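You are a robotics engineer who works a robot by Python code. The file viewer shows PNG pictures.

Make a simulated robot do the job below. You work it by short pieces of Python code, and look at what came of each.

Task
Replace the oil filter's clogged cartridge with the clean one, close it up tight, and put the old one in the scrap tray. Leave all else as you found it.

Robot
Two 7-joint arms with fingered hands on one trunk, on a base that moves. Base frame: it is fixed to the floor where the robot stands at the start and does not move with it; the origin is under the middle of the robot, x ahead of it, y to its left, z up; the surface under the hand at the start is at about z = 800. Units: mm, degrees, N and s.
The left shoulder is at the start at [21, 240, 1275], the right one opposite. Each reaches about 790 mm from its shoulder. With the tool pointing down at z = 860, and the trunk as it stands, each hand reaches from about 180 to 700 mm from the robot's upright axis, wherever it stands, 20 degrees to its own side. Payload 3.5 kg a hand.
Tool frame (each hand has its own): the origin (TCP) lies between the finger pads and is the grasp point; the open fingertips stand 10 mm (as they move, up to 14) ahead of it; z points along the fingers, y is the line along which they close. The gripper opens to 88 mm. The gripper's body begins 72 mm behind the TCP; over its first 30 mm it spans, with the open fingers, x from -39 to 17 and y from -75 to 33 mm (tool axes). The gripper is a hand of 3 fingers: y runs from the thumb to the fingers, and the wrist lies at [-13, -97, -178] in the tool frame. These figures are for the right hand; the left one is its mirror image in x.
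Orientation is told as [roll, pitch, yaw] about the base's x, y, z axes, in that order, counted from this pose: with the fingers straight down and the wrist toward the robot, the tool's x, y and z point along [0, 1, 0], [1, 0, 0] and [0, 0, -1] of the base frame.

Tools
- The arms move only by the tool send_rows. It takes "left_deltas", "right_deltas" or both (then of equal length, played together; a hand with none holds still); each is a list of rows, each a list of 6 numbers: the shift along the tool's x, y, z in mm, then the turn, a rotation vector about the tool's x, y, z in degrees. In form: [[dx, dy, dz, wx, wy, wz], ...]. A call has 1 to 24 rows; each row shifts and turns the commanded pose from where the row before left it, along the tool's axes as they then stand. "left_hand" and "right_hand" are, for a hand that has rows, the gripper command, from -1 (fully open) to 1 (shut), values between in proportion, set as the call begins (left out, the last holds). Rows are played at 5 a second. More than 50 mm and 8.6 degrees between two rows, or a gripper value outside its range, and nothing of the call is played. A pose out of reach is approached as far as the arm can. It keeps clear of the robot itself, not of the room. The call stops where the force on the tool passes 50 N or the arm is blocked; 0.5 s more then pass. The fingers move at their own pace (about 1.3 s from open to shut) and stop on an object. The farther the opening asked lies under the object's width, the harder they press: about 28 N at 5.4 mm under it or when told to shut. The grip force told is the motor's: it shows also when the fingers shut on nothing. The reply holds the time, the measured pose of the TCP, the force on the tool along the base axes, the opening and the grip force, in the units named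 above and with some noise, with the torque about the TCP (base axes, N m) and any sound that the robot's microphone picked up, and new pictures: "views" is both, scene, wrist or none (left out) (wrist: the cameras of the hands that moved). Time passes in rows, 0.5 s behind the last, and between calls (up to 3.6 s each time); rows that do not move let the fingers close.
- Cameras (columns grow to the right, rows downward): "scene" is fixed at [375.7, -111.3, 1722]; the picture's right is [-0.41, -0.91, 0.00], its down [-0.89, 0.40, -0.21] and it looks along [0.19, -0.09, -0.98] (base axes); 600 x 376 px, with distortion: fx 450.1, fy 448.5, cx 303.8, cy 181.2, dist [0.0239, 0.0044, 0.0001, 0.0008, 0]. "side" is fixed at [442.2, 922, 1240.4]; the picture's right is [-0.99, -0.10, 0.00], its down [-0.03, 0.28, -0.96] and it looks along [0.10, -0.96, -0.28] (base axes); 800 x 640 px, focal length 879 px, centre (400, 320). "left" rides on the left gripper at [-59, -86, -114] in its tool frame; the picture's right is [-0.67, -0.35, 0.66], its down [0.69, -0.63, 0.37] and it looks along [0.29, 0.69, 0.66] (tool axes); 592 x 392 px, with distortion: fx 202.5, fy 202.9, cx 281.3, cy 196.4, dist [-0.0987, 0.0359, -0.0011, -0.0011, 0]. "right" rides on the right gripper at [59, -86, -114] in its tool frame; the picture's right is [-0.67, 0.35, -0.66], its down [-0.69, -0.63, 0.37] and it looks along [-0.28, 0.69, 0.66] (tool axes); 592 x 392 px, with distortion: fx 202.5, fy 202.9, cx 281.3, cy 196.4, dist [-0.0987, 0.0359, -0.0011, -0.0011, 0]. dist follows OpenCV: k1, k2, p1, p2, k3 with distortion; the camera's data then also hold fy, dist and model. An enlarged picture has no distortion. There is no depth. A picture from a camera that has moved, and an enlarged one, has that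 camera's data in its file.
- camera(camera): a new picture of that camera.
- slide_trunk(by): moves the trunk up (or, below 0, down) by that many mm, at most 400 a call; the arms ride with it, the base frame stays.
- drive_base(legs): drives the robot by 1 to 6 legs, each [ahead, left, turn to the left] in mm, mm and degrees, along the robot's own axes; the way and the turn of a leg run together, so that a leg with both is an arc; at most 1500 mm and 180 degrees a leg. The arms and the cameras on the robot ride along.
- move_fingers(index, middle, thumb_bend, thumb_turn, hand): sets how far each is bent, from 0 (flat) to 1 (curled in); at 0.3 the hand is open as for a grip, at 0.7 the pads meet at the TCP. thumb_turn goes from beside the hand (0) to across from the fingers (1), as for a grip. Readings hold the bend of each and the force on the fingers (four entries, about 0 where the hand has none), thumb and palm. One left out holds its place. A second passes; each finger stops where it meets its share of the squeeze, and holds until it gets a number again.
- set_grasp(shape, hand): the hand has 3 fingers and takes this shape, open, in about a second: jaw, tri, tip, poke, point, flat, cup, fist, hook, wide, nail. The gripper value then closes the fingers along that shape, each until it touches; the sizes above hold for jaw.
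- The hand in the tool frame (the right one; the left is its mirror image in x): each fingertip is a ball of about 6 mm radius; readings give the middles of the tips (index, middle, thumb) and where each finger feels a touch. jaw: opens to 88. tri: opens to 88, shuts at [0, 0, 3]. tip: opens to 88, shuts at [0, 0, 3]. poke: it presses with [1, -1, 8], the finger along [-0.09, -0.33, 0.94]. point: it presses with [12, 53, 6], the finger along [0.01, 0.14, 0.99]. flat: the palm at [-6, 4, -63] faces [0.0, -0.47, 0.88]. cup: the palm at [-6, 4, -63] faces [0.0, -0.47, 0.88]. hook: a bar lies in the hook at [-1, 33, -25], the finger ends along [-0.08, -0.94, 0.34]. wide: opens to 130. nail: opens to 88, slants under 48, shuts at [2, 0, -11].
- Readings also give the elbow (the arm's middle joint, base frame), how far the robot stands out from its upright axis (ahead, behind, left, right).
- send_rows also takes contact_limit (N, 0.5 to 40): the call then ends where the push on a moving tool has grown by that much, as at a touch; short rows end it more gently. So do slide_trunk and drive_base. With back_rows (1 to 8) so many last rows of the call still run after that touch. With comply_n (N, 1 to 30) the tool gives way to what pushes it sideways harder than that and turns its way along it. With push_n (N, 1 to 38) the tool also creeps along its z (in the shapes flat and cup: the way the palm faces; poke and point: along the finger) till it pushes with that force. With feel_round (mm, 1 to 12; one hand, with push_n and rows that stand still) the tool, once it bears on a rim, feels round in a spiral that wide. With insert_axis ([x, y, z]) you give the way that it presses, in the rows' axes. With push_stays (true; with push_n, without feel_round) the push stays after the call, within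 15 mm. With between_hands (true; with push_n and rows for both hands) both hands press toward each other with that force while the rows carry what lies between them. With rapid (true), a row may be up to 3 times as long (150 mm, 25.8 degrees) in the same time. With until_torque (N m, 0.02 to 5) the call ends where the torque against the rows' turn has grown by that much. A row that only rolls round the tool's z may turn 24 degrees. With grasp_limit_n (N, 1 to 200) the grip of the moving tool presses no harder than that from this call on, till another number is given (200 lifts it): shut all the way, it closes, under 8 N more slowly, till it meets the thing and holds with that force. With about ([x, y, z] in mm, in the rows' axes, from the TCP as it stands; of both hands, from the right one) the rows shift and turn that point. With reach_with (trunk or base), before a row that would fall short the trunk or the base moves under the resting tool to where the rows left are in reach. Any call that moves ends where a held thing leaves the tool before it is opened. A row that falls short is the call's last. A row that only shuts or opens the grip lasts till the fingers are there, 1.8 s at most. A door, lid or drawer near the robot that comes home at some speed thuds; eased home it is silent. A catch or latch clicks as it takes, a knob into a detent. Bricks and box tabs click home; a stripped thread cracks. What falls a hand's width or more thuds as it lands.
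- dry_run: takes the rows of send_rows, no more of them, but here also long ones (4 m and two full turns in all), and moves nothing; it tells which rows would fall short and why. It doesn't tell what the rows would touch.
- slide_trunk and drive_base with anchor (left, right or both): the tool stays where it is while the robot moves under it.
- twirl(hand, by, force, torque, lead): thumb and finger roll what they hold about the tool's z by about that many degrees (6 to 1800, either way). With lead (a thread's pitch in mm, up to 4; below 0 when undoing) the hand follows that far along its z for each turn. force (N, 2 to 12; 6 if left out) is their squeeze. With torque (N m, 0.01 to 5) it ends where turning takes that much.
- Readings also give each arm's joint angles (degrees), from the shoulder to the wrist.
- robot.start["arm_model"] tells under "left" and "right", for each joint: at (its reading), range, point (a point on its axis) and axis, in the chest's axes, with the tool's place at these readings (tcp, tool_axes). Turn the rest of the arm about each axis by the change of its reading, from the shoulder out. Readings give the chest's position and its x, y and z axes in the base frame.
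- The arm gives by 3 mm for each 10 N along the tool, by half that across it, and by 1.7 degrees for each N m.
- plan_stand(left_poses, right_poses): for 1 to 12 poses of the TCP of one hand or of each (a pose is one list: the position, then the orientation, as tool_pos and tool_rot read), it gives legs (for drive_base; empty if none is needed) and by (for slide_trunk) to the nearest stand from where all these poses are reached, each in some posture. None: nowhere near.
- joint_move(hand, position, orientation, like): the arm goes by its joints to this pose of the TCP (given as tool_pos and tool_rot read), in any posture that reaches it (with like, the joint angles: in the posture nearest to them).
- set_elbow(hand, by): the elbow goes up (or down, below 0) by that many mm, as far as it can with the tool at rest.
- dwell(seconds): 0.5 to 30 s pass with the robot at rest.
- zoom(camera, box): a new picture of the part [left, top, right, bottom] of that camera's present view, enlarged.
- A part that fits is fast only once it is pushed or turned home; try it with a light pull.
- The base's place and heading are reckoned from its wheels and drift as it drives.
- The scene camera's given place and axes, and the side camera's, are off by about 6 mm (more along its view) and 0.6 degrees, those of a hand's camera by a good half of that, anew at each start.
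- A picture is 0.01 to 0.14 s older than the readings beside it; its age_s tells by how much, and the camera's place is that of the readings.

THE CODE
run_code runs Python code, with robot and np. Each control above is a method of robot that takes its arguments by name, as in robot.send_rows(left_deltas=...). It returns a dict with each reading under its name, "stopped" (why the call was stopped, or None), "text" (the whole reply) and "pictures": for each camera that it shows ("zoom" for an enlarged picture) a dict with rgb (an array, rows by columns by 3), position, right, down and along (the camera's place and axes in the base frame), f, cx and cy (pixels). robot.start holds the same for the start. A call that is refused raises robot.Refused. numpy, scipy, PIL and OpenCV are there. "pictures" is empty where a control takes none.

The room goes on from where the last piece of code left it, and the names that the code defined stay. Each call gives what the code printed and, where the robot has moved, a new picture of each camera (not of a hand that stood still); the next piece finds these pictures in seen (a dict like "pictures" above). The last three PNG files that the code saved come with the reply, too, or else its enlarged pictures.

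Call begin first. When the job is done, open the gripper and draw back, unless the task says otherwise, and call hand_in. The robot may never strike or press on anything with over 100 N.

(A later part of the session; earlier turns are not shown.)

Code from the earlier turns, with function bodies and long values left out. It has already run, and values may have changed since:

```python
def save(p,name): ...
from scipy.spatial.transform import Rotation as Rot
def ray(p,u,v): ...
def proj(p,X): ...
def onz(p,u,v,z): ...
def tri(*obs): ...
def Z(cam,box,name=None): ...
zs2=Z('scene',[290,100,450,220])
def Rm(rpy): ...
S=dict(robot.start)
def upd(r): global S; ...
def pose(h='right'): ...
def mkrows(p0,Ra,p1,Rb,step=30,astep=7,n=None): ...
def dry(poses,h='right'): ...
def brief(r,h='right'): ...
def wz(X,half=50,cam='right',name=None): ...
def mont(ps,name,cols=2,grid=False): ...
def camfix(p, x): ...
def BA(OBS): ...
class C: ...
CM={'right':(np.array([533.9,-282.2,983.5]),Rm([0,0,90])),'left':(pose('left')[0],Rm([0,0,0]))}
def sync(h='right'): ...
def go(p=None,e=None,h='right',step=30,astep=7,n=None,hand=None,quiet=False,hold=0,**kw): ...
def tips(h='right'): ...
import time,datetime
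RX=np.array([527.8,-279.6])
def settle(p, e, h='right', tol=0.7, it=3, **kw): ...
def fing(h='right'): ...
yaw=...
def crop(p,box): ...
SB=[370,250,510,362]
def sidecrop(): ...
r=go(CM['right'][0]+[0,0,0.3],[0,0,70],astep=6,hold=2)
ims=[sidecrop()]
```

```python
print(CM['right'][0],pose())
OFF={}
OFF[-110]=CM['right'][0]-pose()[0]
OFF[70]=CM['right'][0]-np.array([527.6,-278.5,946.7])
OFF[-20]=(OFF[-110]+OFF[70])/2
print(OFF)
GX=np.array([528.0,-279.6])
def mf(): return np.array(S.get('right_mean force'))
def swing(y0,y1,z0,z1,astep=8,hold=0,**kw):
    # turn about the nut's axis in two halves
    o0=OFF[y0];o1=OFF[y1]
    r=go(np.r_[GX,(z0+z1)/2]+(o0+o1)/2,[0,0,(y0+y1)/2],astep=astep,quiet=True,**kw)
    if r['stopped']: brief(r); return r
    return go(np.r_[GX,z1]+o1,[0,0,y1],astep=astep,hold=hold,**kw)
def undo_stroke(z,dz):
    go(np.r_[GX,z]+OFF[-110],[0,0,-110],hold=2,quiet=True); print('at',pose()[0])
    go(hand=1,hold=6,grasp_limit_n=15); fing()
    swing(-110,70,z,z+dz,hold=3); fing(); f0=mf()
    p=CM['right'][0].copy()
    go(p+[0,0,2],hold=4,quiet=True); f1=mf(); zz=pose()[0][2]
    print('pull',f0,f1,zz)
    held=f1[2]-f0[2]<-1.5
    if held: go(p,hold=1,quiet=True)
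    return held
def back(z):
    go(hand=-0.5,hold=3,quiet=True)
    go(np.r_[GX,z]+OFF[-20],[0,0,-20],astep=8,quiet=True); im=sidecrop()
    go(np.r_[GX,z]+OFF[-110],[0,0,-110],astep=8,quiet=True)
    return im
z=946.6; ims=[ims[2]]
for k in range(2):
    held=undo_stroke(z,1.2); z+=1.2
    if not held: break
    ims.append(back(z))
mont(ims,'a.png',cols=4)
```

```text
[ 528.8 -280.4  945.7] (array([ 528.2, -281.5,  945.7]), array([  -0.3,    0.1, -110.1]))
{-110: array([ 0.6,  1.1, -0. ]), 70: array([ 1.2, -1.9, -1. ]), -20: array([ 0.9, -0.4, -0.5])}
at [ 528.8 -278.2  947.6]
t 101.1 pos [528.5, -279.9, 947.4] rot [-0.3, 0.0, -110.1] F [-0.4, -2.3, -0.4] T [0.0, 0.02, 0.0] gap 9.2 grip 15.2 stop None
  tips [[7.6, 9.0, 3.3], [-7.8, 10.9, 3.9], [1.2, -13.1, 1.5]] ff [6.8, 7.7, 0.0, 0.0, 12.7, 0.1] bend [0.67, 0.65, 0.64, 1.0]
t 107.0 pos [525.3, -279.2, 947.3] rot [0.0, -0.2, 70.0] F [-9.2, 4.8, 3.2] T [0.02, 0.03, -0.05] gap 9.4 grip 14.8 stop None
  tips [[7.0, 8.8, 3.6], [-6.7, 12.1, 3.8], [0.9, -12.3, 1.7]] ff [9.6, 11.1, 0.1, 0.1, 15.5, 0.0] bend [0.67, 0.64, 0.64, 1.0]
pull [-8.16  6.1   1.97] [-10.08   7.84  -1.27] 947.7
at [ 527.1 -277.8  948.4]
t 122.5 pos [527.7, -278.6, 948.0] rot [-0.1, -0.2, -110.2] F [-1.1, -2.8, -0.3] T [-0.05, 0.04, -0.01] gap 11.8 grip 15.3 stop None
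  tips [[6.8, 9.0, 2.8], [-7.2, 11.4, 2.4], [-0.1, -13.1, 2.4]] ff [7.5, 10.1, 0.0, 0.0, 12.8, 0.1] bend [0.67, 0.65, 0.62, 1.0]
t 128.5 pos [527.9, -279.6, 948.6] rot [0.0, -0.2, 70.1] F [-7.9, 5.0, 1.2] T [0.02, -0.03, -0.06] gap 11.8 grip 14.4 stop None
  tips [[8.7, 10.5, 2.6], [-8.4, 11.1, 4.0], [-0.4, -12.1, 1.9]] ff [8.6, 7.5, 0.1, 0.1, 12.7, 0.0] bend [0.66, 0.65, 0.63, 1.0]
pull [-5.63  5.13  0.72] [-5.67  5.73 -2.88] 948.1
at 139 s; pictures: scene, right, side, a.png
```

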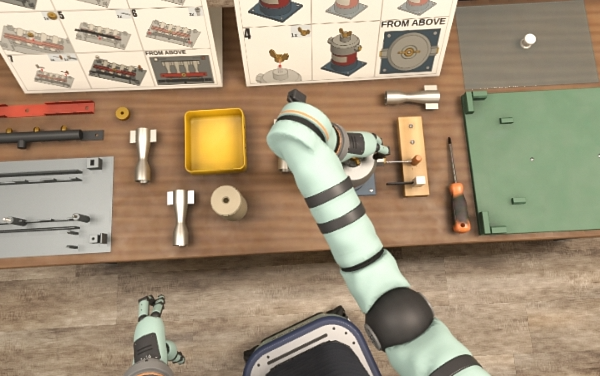

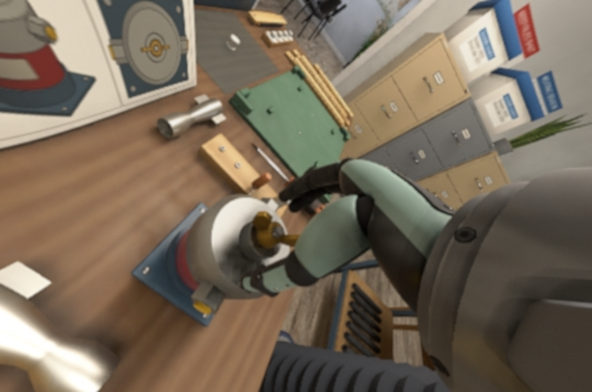

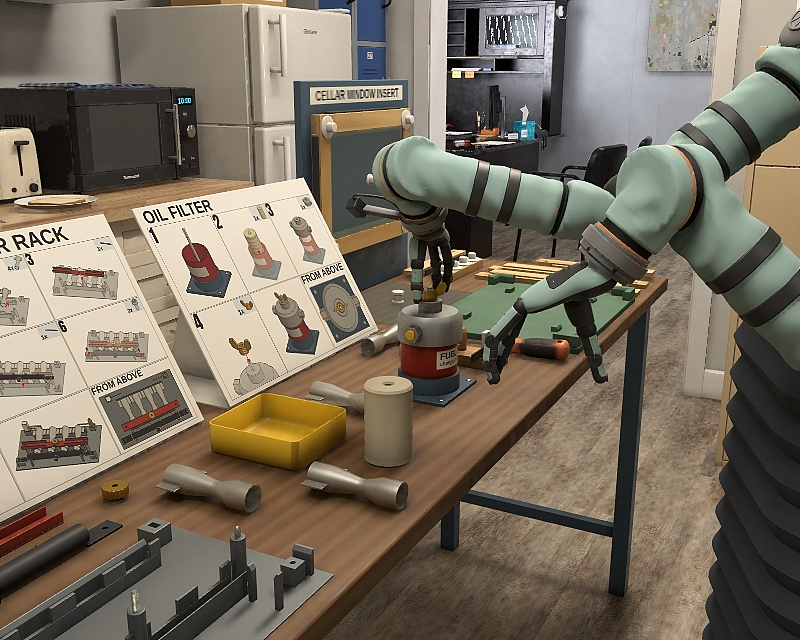

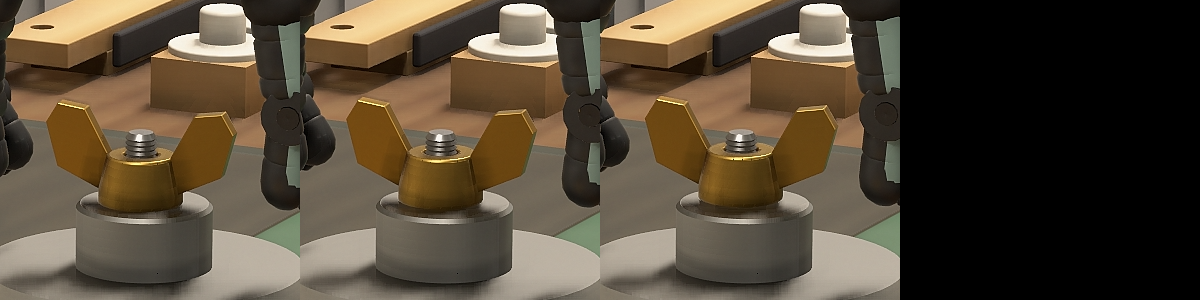

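```python
OFF[70]=np.array([-0.2,-0.7,-0.7]); OFF[-110]=np.array([0.6,0.2,-0.5]); OFF[-20]=(OFF[70]+OFF[-110])/2
turns=1.25
def zgrip(t): return max(946.7,944.5+1.25*t)
ims=[]
t0=time.time()
for k in range(8):
    z=zgrip(turns)
    held=undo_stroke(z,0.63); turns+=0.5
    print('turns',turns,held)
    if not held: break
    ims.append(back(zgrip(turns)))
mont(ims,'a.png',cols=4); print(time.time()-t0)
```

```text
at [ 527.7 -278.2  944.6]
t 144.3 pos [528.7, -278.4, 945.2] rot [0.2, 0.1, -110.0] F [2.7, 2.6, 0.4] T [-0.02, -0.04, 0.01] gap 14.0 grip 14.7 stop None
  tips [[7.1, 9.7, 3.4], [-8.1, 13.3, 2.4], [0.3, -11.9, 1.6]] ff [8.2, 4.2, 0.1, 0.0, 13.5, 0.0] bend [0.67, 0.65, 0.64, 1.0]
t 150.2 pos [525.4, -280.5, 945.6] rot [0.0, -0.1, 69.8] F [-6.2, 3.0, 1.2] T [0.03, 0.04, -0.04] gap 13.7 grip 15.4 stop None
  tips [[7.8, 9.8, 3.1], [-6.6, 13.6, 1.8], [0.3, -11.9, 1.6]] ff [9.1, 4.9, 0.1, 0.0, 13.0, 0.1] bend [0.67, 0.65, 0.64, 1.0]
pull [-6.77  2.59  1.03] [-6.58  3.04 -1.33] 945.9
turns 1.75 True
at [ 527.9 -279.2  943.8]
t 164.4 pos [528.7, -279.3, 944.9] rot [-0.1, -0.3, -110.2] F [1.1, -0.8, 3.8] T [-0.12, -0.03, -0.02] gap 13.2 grip 15.2 stop None
  tips [[7.7, 13.0, 4.1], [-7.6, 11.2, 2.1], [0.7, -12.7, 1.4]] ff [10.7, 4.8, 0.0, 0.1, 14.1, 0.0] bend [0.62, 0.66, 0.63, 1.0]
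t 170.3 pos [527.6, -280.7, 944.8] rot [0.1, -0.5, 70.1] F [3.4, -0.1, 0.3] T [0.07, -0.03, -0.09] gap 12.9 grip 15.0 stop None
  tips [[8.0, 14.8, 5.0], [-8.9, 11.5, 1.2], [-1.4, -12.5, 2.3]] ff [10.1, 5.5, 0.0, 0.0, 11.4, 0.0] bend [0.61, 0.68, 0.64, 1.0]
pull [ 3.92 -0.24  0.64] [ 2.84  0.05 -3.47] 945.3
turns 2.25 True
at [ 527.8 -280.2  945.1]
t 184.2 pos [527.5, -280.1, 945.5] rot [-0.3, 0.0, -110.0] F [0.0, 0.1, 1.7] T [-0.07, 0.02, 0.02] gap 13.5 grip 10.8 stop None
  tips [[8.2, 11.5, 3.6], [-6.3, 10.5, 1.9], [-0.4, -13.5, 2.4]] ff [7.5, 1.7, 0.0, 0.0, 9.9, 0.1] bend [0.63, 0.67, 0.62, 1.0]
t 190.2 pos [527.2, -280.9, 944.9] rot [0.2, -0.2, 69.7] F [-0.8, 2.2, 1.2] T [0.06, 0.01, -0.1] gap 12.6 grip 15.2 stop None
  tips [[7.5, 12.8, 4.2], [-6.3, 10.5, 1.9], [0.0, -13.0, 2.4]] ff [9.7, 4.2, 0.0, 0.0, 12.3, 0.1] bend [0.62, 0.67, 0.64, 1.0]
pull [-0.82  2.32  1.73] [-0.33  1.83 -0.14] 945.0
turns 2.75 True
at [ 528.2 -278.5  943.9]
t 204.1 pos [526.5, -278.6, 943.8] rot [0.0, -0.2, -109.9] F [-0.1, 1.0, 2.2] T [-0.13, -0.02, 0.0] gap 12.3 grip 15.0 stop None
  tips [[7.4, 12.0, 4.5], [-7.6, 11.7, 1.3], [-0.5, -13.0, 1.6]] ff [11.0, 3.0, 0.0, 0.1, 12.3, 0.1] bend [0.62, 0.66, 0.63, 1.0]
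t 210.0 pos [527.2, -279.8, 946.5] rot [0.1, -0.4, 69.9] F [2.5, 0.1, 2.8] T [0.12, -0.02, -0.16] gap 11.9 grip 15.2 stop None
  tips [[8.2, 13.0, 4.5], [-6.8, 11.4, 2.2], [-0.6, -12.4, 1.9]] ff [13.2, 3.6, 0.1, 0.0, 13.5, 0.1] bend [0.61, 0.66, 0.64, 1.0]
pull [2.07 0.44 2.19] [ 2.62  0.78 -1.89] 946.7
turns 3.25 True
at [ 525.8 -280.6  943.7]
t 223.7 pos [527.4, -278.8, 944.4] rot [-0.1, -0.1, -110.2] F [0.2, 3.0, 1.8] T [0.01, -0.01, -0.01] gap 12.9 grip 14.5 stop None
  tips [[7.8, 13.7, 3.2], [-7.5, 10.4, 1.8], [0.1, -11.6, 1.1]] ff [6.9, 3.4, 0.0, 0.1, 17.4, 0.0] bend [0.62, 0.67, 0.64, 1.0]
t 229.7 pos [527.2, -280.6, 945.4] rot [0.3, -0.3, 69.6] F [-0.7, -0.9, 0.7] T [0.0, -0.01, -0.05] gap 13.5 grip 14.9 stop None
  tips [[7.6, 12.5, 3.4], [-6.9, 10.3, 0.6], [0.2, -10.7, 2.2]] ff [7.3, 9.6, 0.0, 0.0, 13.5, 0.1] bend [0.65, 0.67, 0.64, 1.0]
pull [-1.75 -0.84  0.98] [-1.23  0.01 -2.72] 945.1
turns 3.75 True
at [ 528.5 -280.   944.7]
t 244.1 pos [526.3, -279.0, 945.3] rot [0.0, -0.2, -110.1] F [1.1, -0.4, 0.1] T [-0.1, 0.01, -0.03] gap 12.3 grip 15.2 stop None
  tips [[8.4, 12.4, 4.4], [-7.9, 11.1, 2.4], [0.1, -14.5, 1.1]] ff [9.5, 3.0, 0.0, 0.1, 11.0, 0.0] bend [0.63, 0.67, 0.62, 1.0]
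t 250.1 pos [529.5, -280.0, 946.2] rot [-0.2, -0.3, 69.7] F [8.9, 0.1, 2.2] T [0.11, -0.07, -0.09] gap 10.3 grip 15.1 stop None
  tips [[8.7, 12.5, 5.0], [-6.7, 9.4, 0.7], [-3.2, -11.0, 1.1]] ff [14.1, 2.5, 0.0, 0.0, 12.9, 0.0] bend [0.61, 0.69, 0.64, 1.0]
pull [10.41  0.39  1.56] [ 7.9  -0.23 -0.97] 945.9
turns 4.25 True
at [ 528.7 -280.1  944.2]
t 266.4 pos [528.0, -278.6, 943.9] rot [-0.1, 0.0, -110.2] F [3.2, -0.4, 0.5] T [-0.06, -0.03, -0.02] gap 13.4 grip 15.2 stop None
  tips [[8.0, 12.2, 4.1], [-6.3, 12.9, 0.3], [0.2, -12.9, 2.8]] ff [10.3, 3.2, 0.0, 0.1, 14.8, 0.0] bend [0.63, 0.66, 0.63, 1.0]
t 272.2 pos [526.2, -277.4, 945.7] rot [0.2, -0.5, 69.8] F [-5.3, 6.4, 0.9] T [0.07, 0.0, -0.1] gap 9.5 grip 15.0 stop None
  tips [[8.1, 10.2, 4.9], [-8.1, 10.4, 1.9], [8.9, -6.5, 1.4]] ff [11.8, 4.1, 0.0, 0.0, 14.1, 0.0] bend [0.63, 0.68, 0.66, 0.96]
pull [-5.63  6.85  1.19] [-4.39  6.78 -2.15] 946.0
turns 4.75 True
at [ 528.1 -279.5  944.3]
t 287.9 pos [527.8, -279.6, 944.3] rot [-0.3, -0.3, -110.2] F [0.1, 0.2, 1.3] T [0.0, 0.01, -0.01] gap 11.8 grip 10.9 stop None
  tips [[7.6, 9.1, 3.1], [-8.6, 9.6, 2.8], [-0.1, -14.4, 2.5]] ff [5.6, 6.2, 0.1, 0.0, 9.5, 0.0] bend [0.67, 0.66, 0.62, 1.0]
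t 293.8 pos [526.7, -279.2, 945.4] rot [-0.2, -0.4, 70.2] F [2.6, 3.0, 1.6] T [0.02, 0.0, -0.03] gap 11.0 grip 15.2 stop None
  tips [[7.9, 9.0, 2.5], [-7.7, 9.3, 3.1], [0.1, -12.8, 2.0]] ff [8.6, 9.2, 0.1, 0.0, 11.8, 0.0] bend [0.67, 0.67, 0.63, 1.0]
pull [1.88 2.88 2.12] [ 2.45  3.78 -1.09] 945.9
turns 5.25 True
270.8217182159424
at 305 s; pictures: scene, right, side, a.png
```

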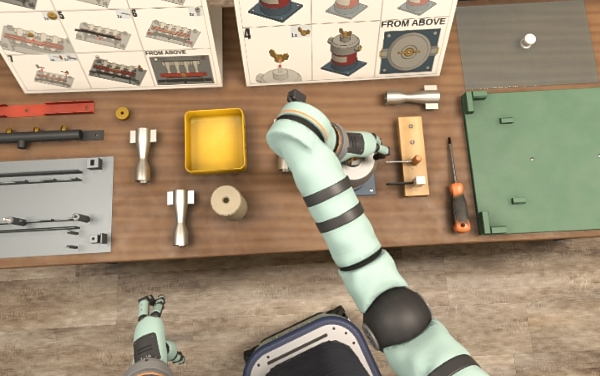

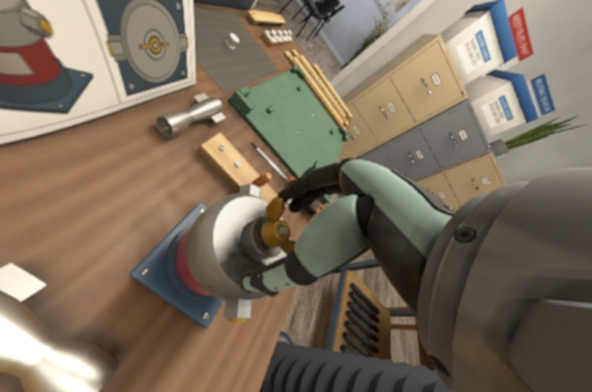

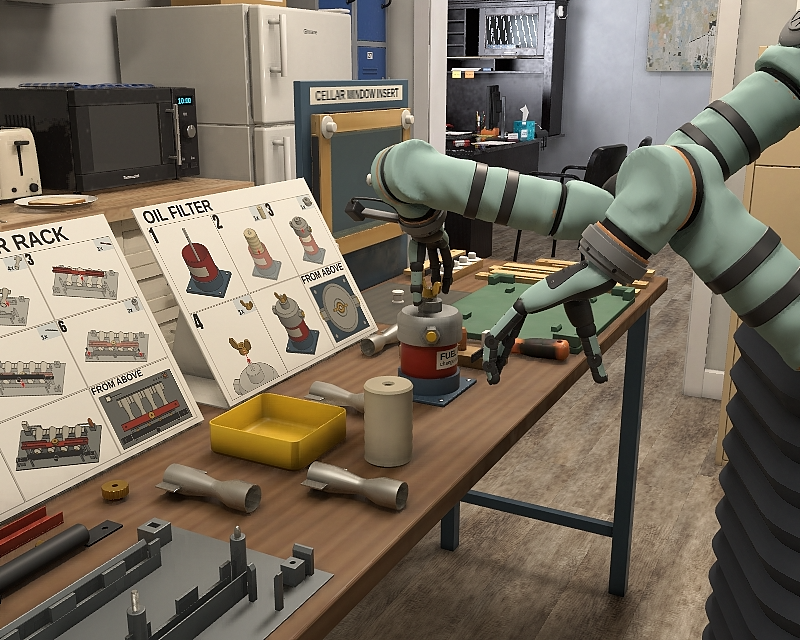

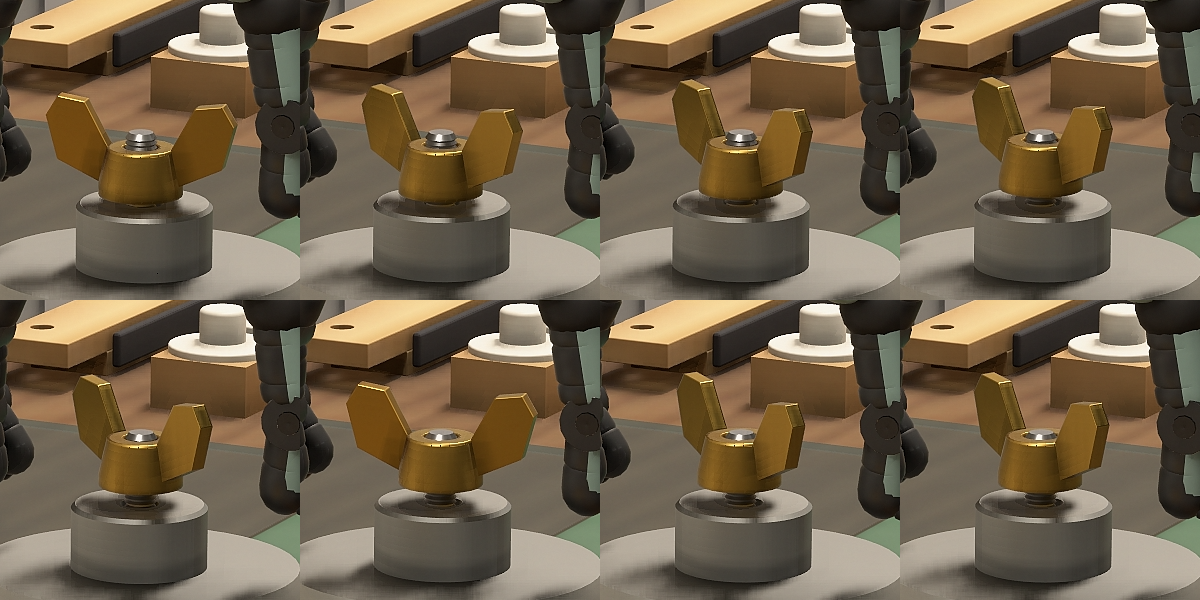

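```python
sync()
go([*GX,990],[0,0,-110],step=15)
go([GX[0]-30,GX[1]-60,1000],[0,0,0],astep=8)
zs=Z('scene',[305,125,405,188],'a.png')
zd=Z('side',SB,'b.png')
print({k:v for k,v in zs.items() if k!='rgb'})
```

```text
t 306.2 pos [529.5, -279.2, 990.1] rot [0.2, 0.2, -109.8] F [0.7, 0.6, 0.6] T [0.01, -0.01, 0.02] gap 66.4 grip 0.0 stop None
t 309.4 pos [500.2, -339.8, 1001.5] rot [0.1, -0.2, 0.5] F [0.4, -0.3, 0.4] T [0.01, 0.02, 0.01] gap 66.4 grip 0.0 stop None
{'position': array([ 375.7, -111.3, 1722. ]), 'right': array([-0.41, -0.91,  0.  ]), 'down': array([-0.89,  0.4 , -0.21]), 'along': array([ 0.19, -0.09, -0.98]), 'f': 2682.0, 'cx': -4.6, 'cy': 335.9, 'age_s': 0.03}
at 309 s; pictures: scene, right, side, a.png, b.png
```

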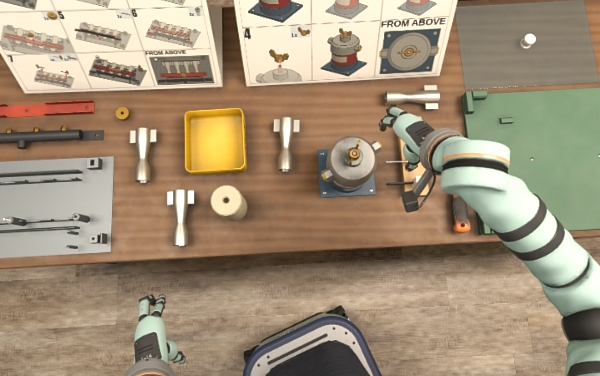

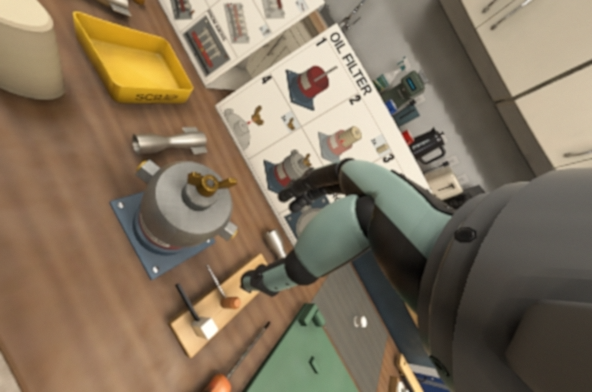

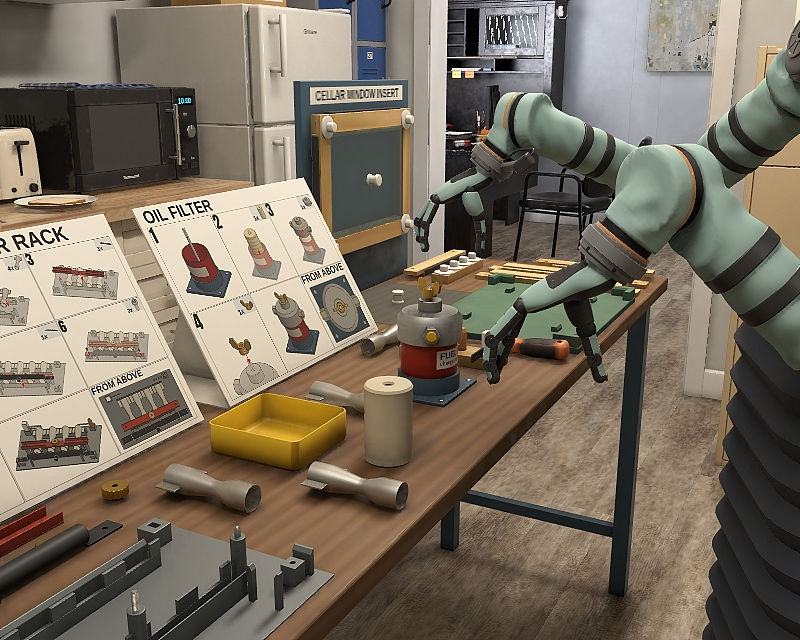

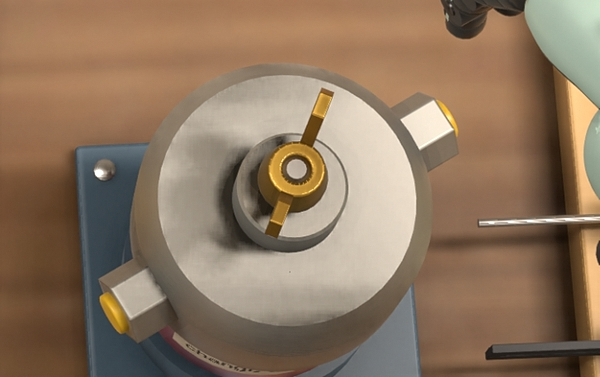

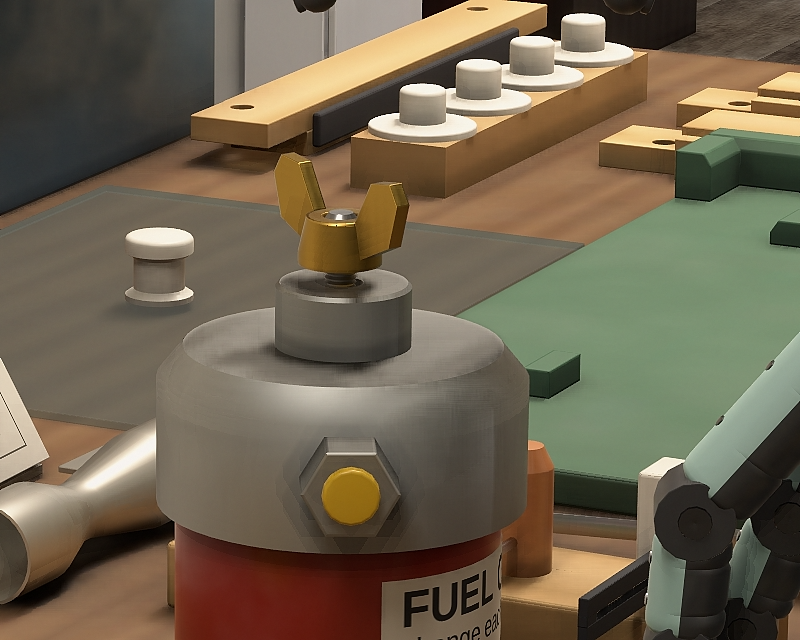

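```python
a=onz(zs,324,103,963);b=onz(zs,275,226,963)
ang=np.degrees(np.arctan2(*(a-b)[[1,0]])); print(a,b,ang,(a+b)/2,onz(zs,296,168,952.5))
ny=ang+90 if ang<-30 else ang-90
print('grip yaw',ny)
def at(p,yaw,tol=0.6,it=4):
    e=[0,0,yaw] if np.ndim(yaw)==0 else yaw
    sync(); go(p,e,hold=2,quiet=True)
    for i in range(it):
        m,me=pose(); sync()
        if np.linalg.norm(m-p)<tol and np.degrees(Rot.from_matrix(Rm(e)@Rm(me).T).magnitude())<0.5: break
        go(p,e,hold=2,quiet=True)
    sync(); print('at',*pose())
go([*GX,990],[0,0,ny],hand=-0.1)
at(np.r_[GX,965],ny)
at(np.r_[GX,950],ny)
go(hand=1,hold=8,grasp_limit_n=12); fing(); print(mf(),S['right_touch'])
ims=[sidecrop()]
for k in range(3):
    go(CM['right'][0]+[0,0,1.5],hold=4); print(mf()); ims.append(sidecrop())
    if mf()[2]<-6: break
mont(ims,'a.png',cols=4)
```

```text
[ 547.17 -295.42  963.  ] [ 519.4  -266.08  963.  ] -46.58478597684559 [ 533.28 -280.75  963.  ] [ 534.85 -281.6   952.5 ]
grip yaw 43.41521402315441
t 311.2 pos [530.2, -279.1, 991.3] rot [-0.1, -0.1, 44.0] F [0.0, 0.2, -0.8] T [0.02, -0.01, -0.03] gap 48.1 grip 0.1 stop None
at [ 527.5 -279.5  965. ] [-0.1  0.4 43.3]
at [ 527.  -279.4  950.9] [-0.2  0.1 43.5]
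t 322.1 pos [527.1, -279.0, 950.5] rot [-0.2, 0.1, 43.5] F [-0.1, 2.0, -0.1] T [0.02, 0.01, 0.01] gap 12.2 grip 8.3 stop None
  tips [[7.1, 10.6, 4.4], [-8.9, 10.5, 2.7], [-0.1, -13.6, 1.9]] ff [5.2, 3.2, 0.0, 0.0, 6.7, 0.0] bend [0.64, 0.66, 0.63, 1.0]
[0.63 0.55 0.08] [[5.4, 8.0, 4.4], [-5.5, 6.3, 2.6], [1.2, -10.1, 1.5]]
t 323.2 pos [527.4, -279.6, 952.3] rot [-0.2, 0.1, 43.5] F [1.4, 1.6, -0.4] T [0.04, 0.01, -0.01] gap 12.2 grip 8.2 stop None
[ 1.    0.69 -0.33]
t 324.4 pos [527.6, -280.3, 952.9] rot [-0.2, 0.1, 43.5] F [3.7, -0.2, -0.8] T [0.0, -0.01, 0.0] gap 11.9 grip 12.0 stop None
[ 2.19  0.45 -0.78]
t 325.5 pos [526.3, -280.5, 954.3] rot [-0.2, 0.1, 43.5] F [3.1, 0.3, -0.9] T [0.01, -0.02, 0.01] gap 11.6 grip 12.0 stop None
[ 3.04  0.91 -1.92]
at 326 s; pictures: scene, right, side, a.png
```

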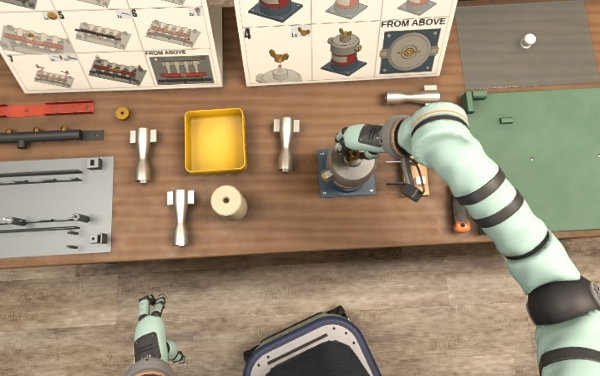

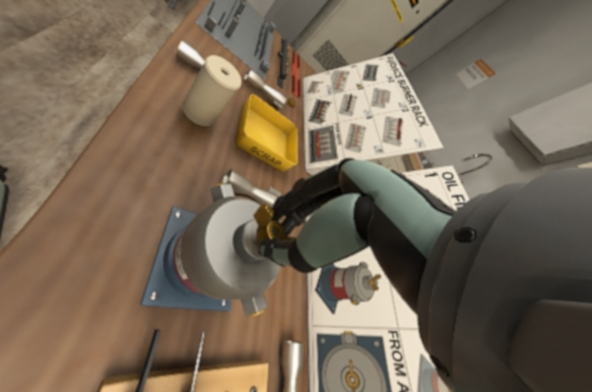

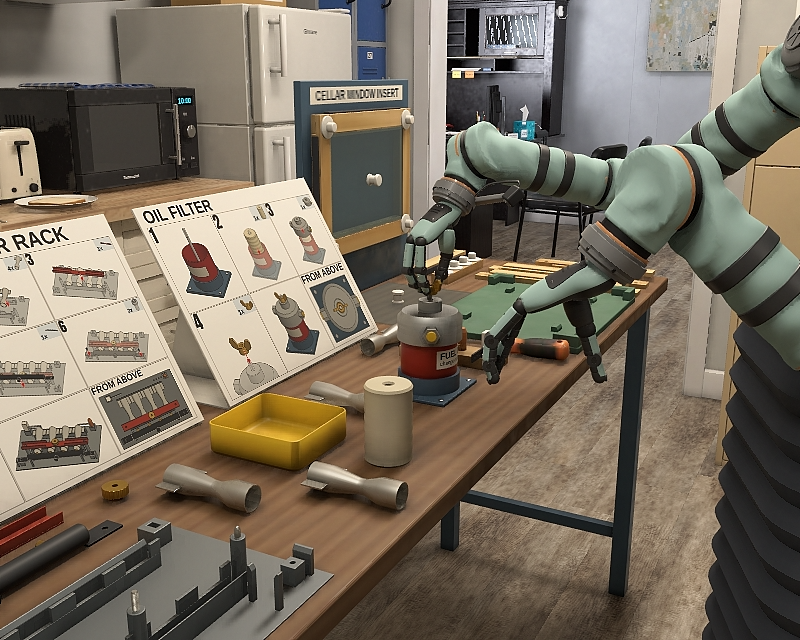

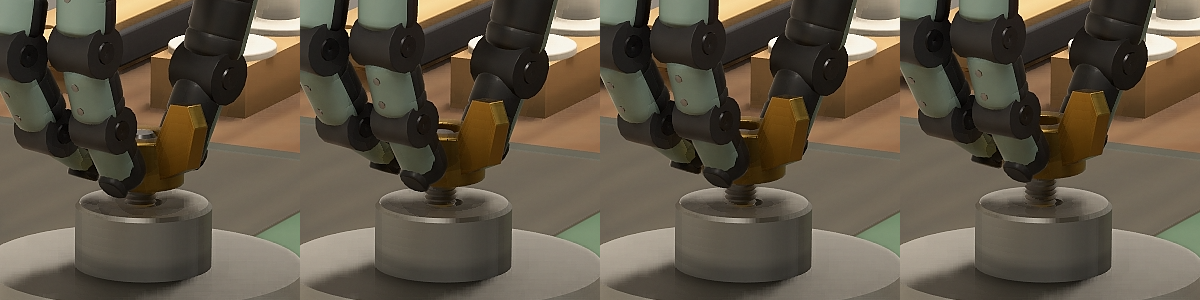

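```python
ims=[]
for k in range(4):
    f=mf(); sync()
    go(np.r_[pose()[0][:2]+np.clip(f[:2]*0.3,-1,1),pose()[0][2]+3],hold=3); print(mf()); ims.append(sidecrop())
    if mf()[2]<-5: break
mont(ims,'a.png',cols=4); fing()
w=wz(pose()[0],name='b.png')
```

```text
t 326.5 pos [527.6, -280.6, 958.1] rot [0.2, -0.2, 43.4] F [0.2, -0.2, -1.1] T [-0.02, -0.05, -0.02] gap 11.5 grip 8.5 stop None
[ 1.17  0.44 -0.24]
t 327.4 pos [528.4, -280.1, 961.2] rot [0.2, -0.2, 43.4] F [-0.9, 0.0, -1.0] T [0.01, 0.01, -0.01] gap 11.7 grip 8.8 stop None
[-0.04  0.07 -0.72]
t 328.3 pos [529.9, -279.6, 963.7] rot [0.2, -0.2, 43.4] F [0.0, 0.9, -0.3] T [-0.01, 0.04, 0.04] gap 11.7 grip 8.5 stop None
[ 0.21 -0.24 -0.35]
t 329.4 pos [527.6, -280.1, 966.3] rot [0.1, -0.4, 43.3] F [-0.2, 0.1, -0.3] T [-0.03, -0.01, 0.04] gap 11.7 grip 8.4 stop None
[ 0.24 -0.01 -0.57]
  tips [[6.5, 10.2, 4.2], [-7.8, 10.1, 2.7], [0.3, -13.4, 2.0]] ff [5.4, 2.4, 0.0, 0.0, 7.4, 0.0] bend [0.65, 0.66, 0.63, 1.0]
at 329 s; pictures: scene, right, side, a.png, b.png
```

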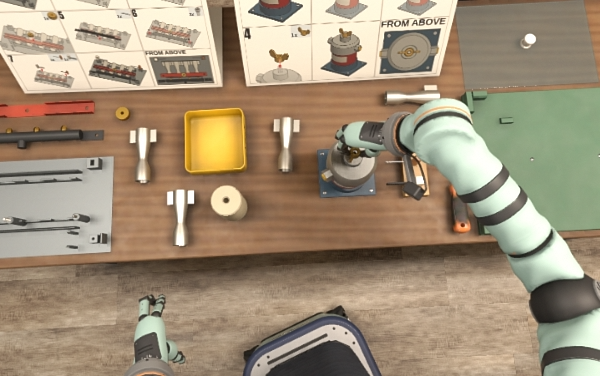

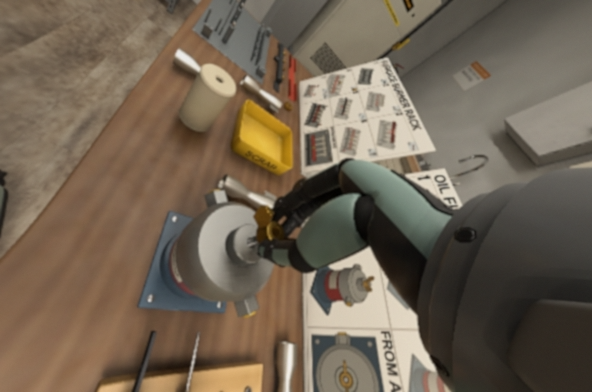

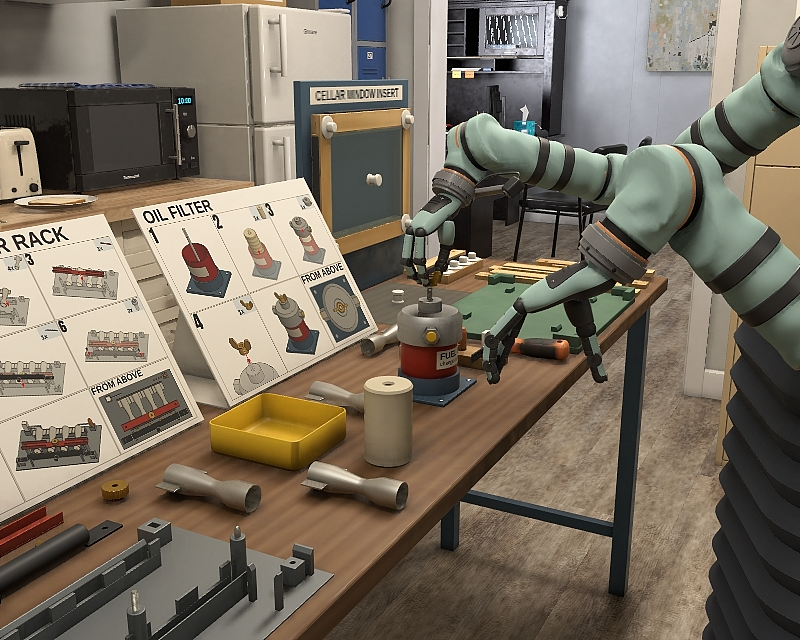

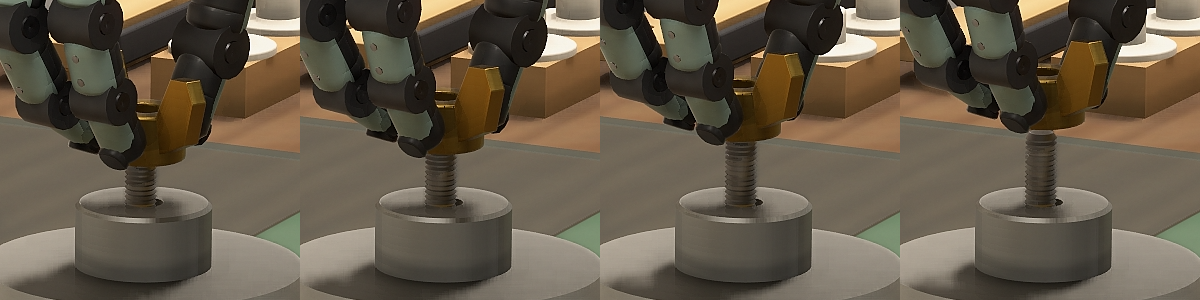

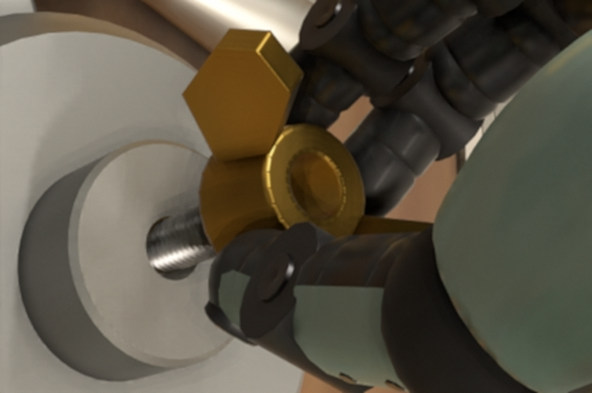

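```python
sync()
go([528,-280,990],step=10)
NP=np.array([400.,-296.])
go([*NP,990],[0,0,-21.6],step=20,astep=6)
go([*NP,835],step=20)
at(np.r_[NP,825],-21.6)
r=go(np.r_[NP,800],step=2,contact_limit=2.0); fing(); print(r['text'][:200])
w=wz(pose()[0],name='b.png')
```

```text
t 330.3 pos [525.7, -276.9, 990.8] rot [0.0, -0.4, 43.3] F [-0.2, 0.3, -0.2] T [-0.03, 0.03, 0.01] gap 11.7 grip 8.8 stop None
t 332.9 pos [402.5, -292.9, 993.0] rot [-0.2, 0.0, -21.6] F [0.2, -0.5, -0.7] T [-0.01, -0.01, 0.02] gap 11.8 grip 10.5 stop None
t 335.0 pos [400.3, -295.2, 837.4] rot [-0.3, 0.2, -21.5] F [-0.1, 0.1, -0.5] T [0.03, 0.01, -0.02] gap 11.2 grip 9.0 stop None
at [ 400.6 -296.4  823.5] [ -0.1  -0.1 -21.6]
t 340.9 pos [398.6, -297.8, 809.6] rot [-0.1, -0.1, -21.6] F [-0.7, -0.1, -0.3] T [0.0, 0.01, 0.01] gap 11.8 grip 10.5 stop stopped in row 9 (right hand): the force on the tool changed by as much as was asked; the commanded pose now lies on the row's line, as far along as the tool got
  tips [[6.9, 11.4, 3.4], [-7.4, 10.3, 3.1], [0.3, -13.4, 2.0]] ff [7.2, 2.3, 0.1, 0.0, 8.9, 0.1] bend [0.66, 0.67, 0.63, 1.0]
time_s: 340.9
left_tool_pos: [386.9, 120.2, 967.4]
left_tool_rot: [0.1, 0.0, 0.0]
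left_ft_force: [0.6, 0.5, 0.0]
left_wrist_torque: [0.0, -0.01, -0.01]
left_finger_gap: 87.7
left_grip_force: 0.0
left_
at 341 s; pictures: scene, right, side, b.png
```

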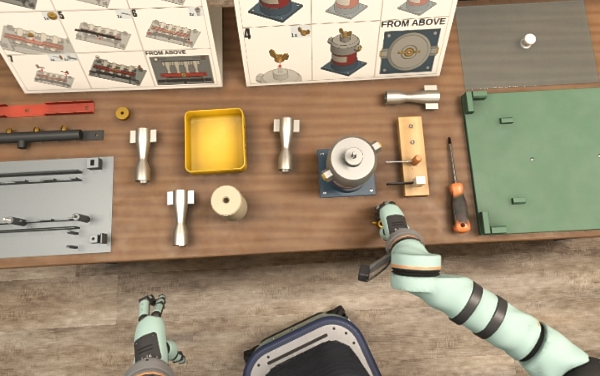

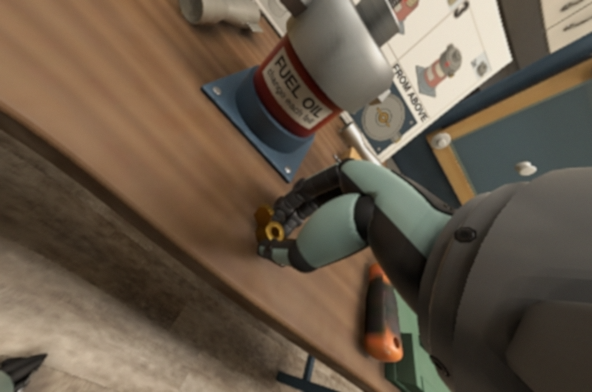

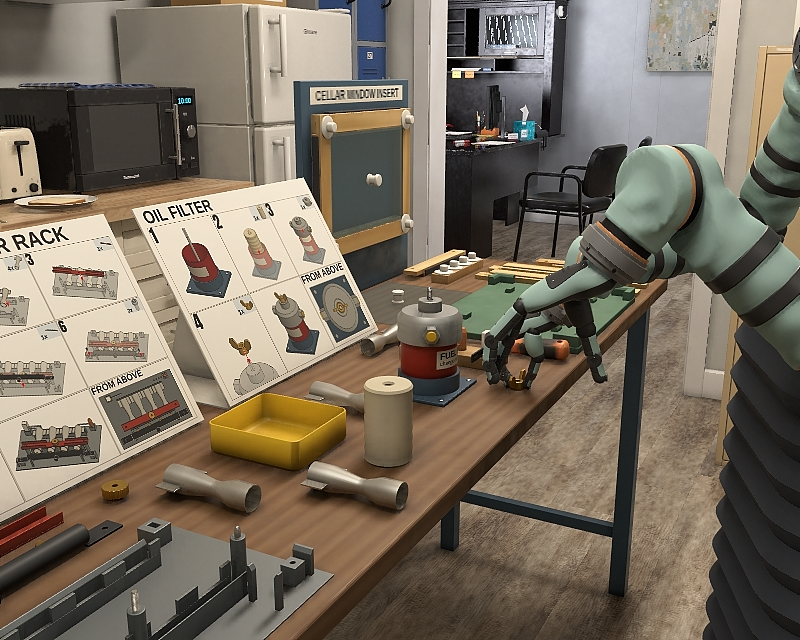

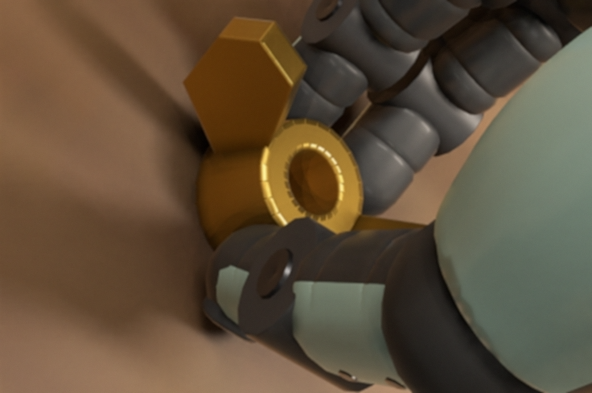

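```python
NUTP=pose()[0].copy()
go(hand=0.1,hold=4)
sync(); go(CM['right'][0]+[0,0,30],step=8,quiet=True)
w=wz(NUTP,name='c.png')
go([*NP,990],step=30)
def angz(p,a,b,z): d=onz(p,*a,z)-onz(p,*b,z); return np.degrees(np.arctan2(d[1],d[0]))
PORT0=angz(zs2,(139,196),(346,186),897); print('ports at first',PORT0,'now',angz(zs,(113,313),(447,118),897), 'plate',angz(zs2,(159,292),(304,284),805))
go([*GX,990],[0,0,5],hand=-0.45)
at(np.r_[GX,945],5)
r=go(np.r_[GX,932],step=3,contact_limit=4)
zd=Z('side',SB,'a.png')
w=wz([*GX,930],name='b.png')
```

```text
t 343.2 pos [398.8, -297.3, 809.7] rot [-0.1, -0.1, -21.6] F [0.4, -0.2, -0.7] T [0.02, -0.04, 0.02] gap 37.5 grip 0.0 stop None
t 346.1 pos [399.6, -297.0, 990.5] rot [-0.1, -0.1, -21.6] F [0.2, 0.2, -0.1] T [-0.01, -0.04, 0.01] gap 37.6 grip 0.1 stop None
ports at first 68.45830042515624 now 96.3522895234667 plate 68.81506111754625
t 347.7 pos [529.7, -279.4, 992.7] rot [0.4, 0.1, 5.1] F [-0.1, 0.4, -0.6] T [-0.03, 0.01, 0.01] gap 64.7 grip 0.0 stop None
at [ 530.  -279.1  943.8] [0.  0.  5.1]
t 352.5 pos [526.5, -279.5, 932.1] rot [0.0, 0.0, 5.1] F [-0.3, -0.2, -0.1] T [0.0, -0.02, -0.02] gap 64.7 grip 0.1 stop None
at 353 s; pictures: scene, right, side, c.png, a.png, b.png
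```

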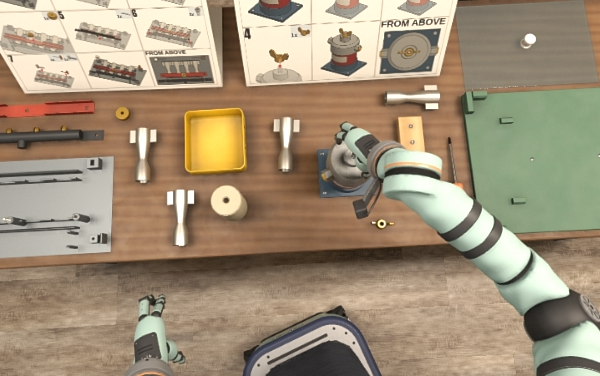

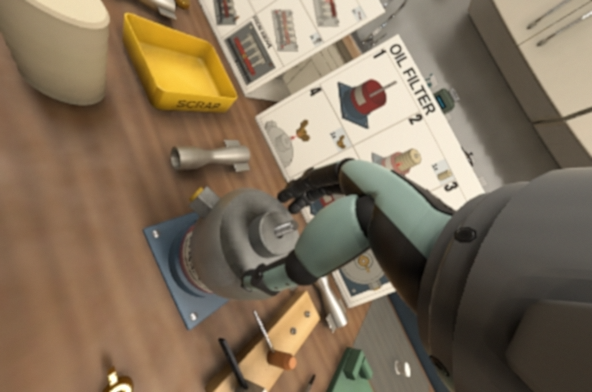

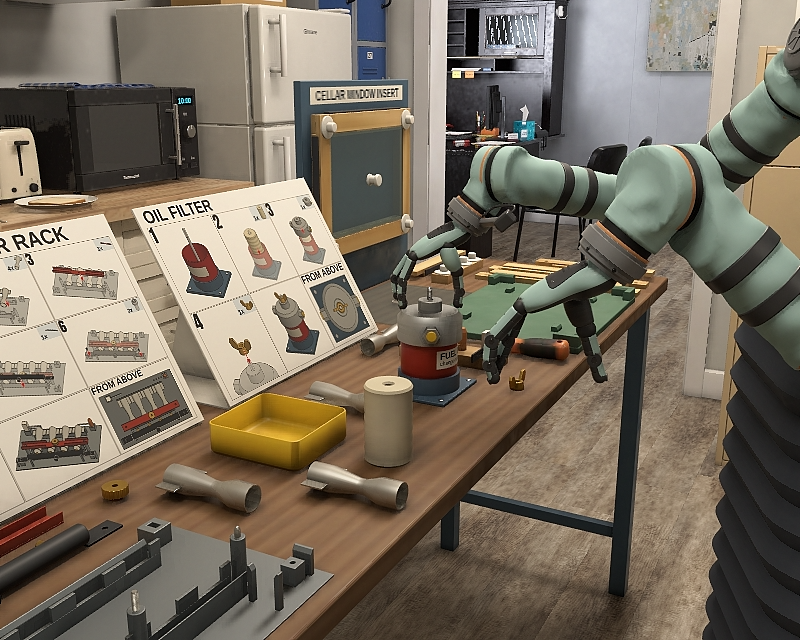

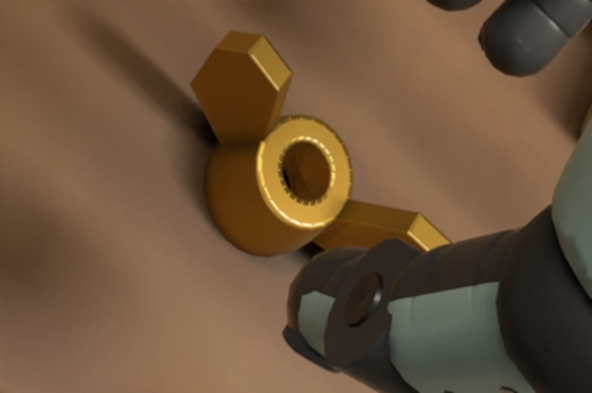

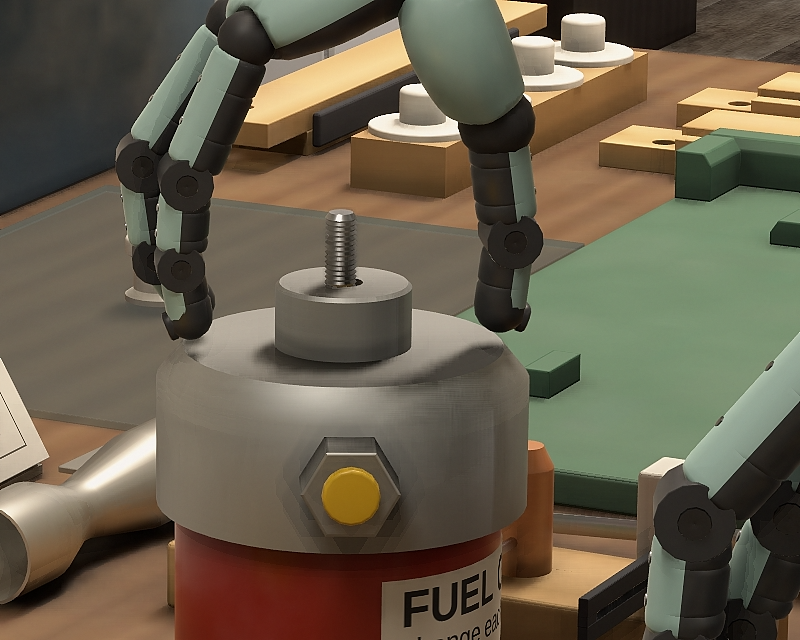

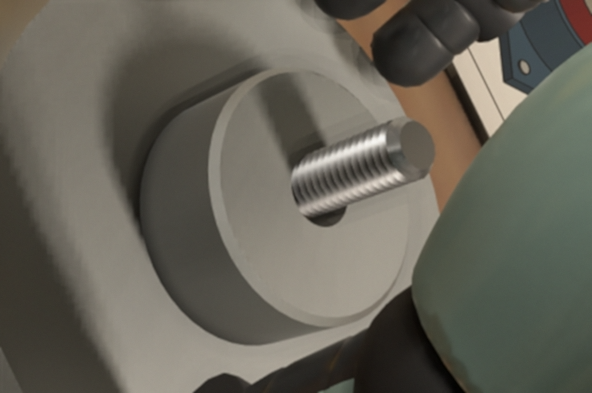

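```python
sync()
go(hand=1,hold=9,grasp_limit_n=200); fing(); print(mf(),S['right_touch'])
LIDG=pose(); 
ims=[]
for k in range(3):
    go(CM['right'][0]+[0,0,4],n=2,hold=3); print(mf())
    if mf()[2]<-12: break
fing()
zd=Z('side',[350,240,520,376],'a.png')
```

```text
t 356.6 pos [527.0, -279.1, 932.2] rot [0.0, 0.0, 5.0] F [0.5, 1.4, 0.0] T [-0.01, 0.0, -0.05] gap 22.2 grip 27.6 stop None
  tips [[6.6, 17.4, 3.9], [-7.3, 18.0, 3.1], [1.1, -20.6, 2.2]] ff [11.5, 15.2, 0.1, 0.0, 24.5, 0.0] bend [0.6, 0.59, 0.56, 1.0]
[0.99 0.7  0.  ] [[6.3, 13.3, 2.9], [-6.1, 15.3, 4.8], [0.6, -17.6, 2.5]]
t 357.8 pos [527.6, -278.2, 934.7] rot [0.1, 0.0, 5.2] F [2.3, 4.2, -5.1] T [0.04, -0.03, 0.01] gap 21.3 grip 28.1 stop None
[ 2.36  3.36 -4.25]
t 358.9 pos [526.8, -277.9, 940.0] rot [0.1, 0.0, 5.2] F [1.9, 3.8, -4.5] T [0.01, -0.02, 0.03] gap 21.3 grip 27.7 stop None
[ 1.21  2.66 -5.03]
t 360.0 pos [527.4, -278.0, 943.5] rot [0.1, 0.0, 5.2] F [1.1, 1.9, -3.8] T [0.01, -0.05, -0.01] gap 21.3 grip 28.4 stop None
[ 0.72  1.55 -4.1 ]
  tips [[6.4, 16.7, 3.3], [-9.4, 18.2, 3.9], [-0.9, -20.3, 2.1]] ff [11.1, 13.7, 0.1, 0.0, 23.3, 0.0] bend [0.6, 0.59, 0.6, 1.0]
at 360 s; pictures: scene, right, side, a.png
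```

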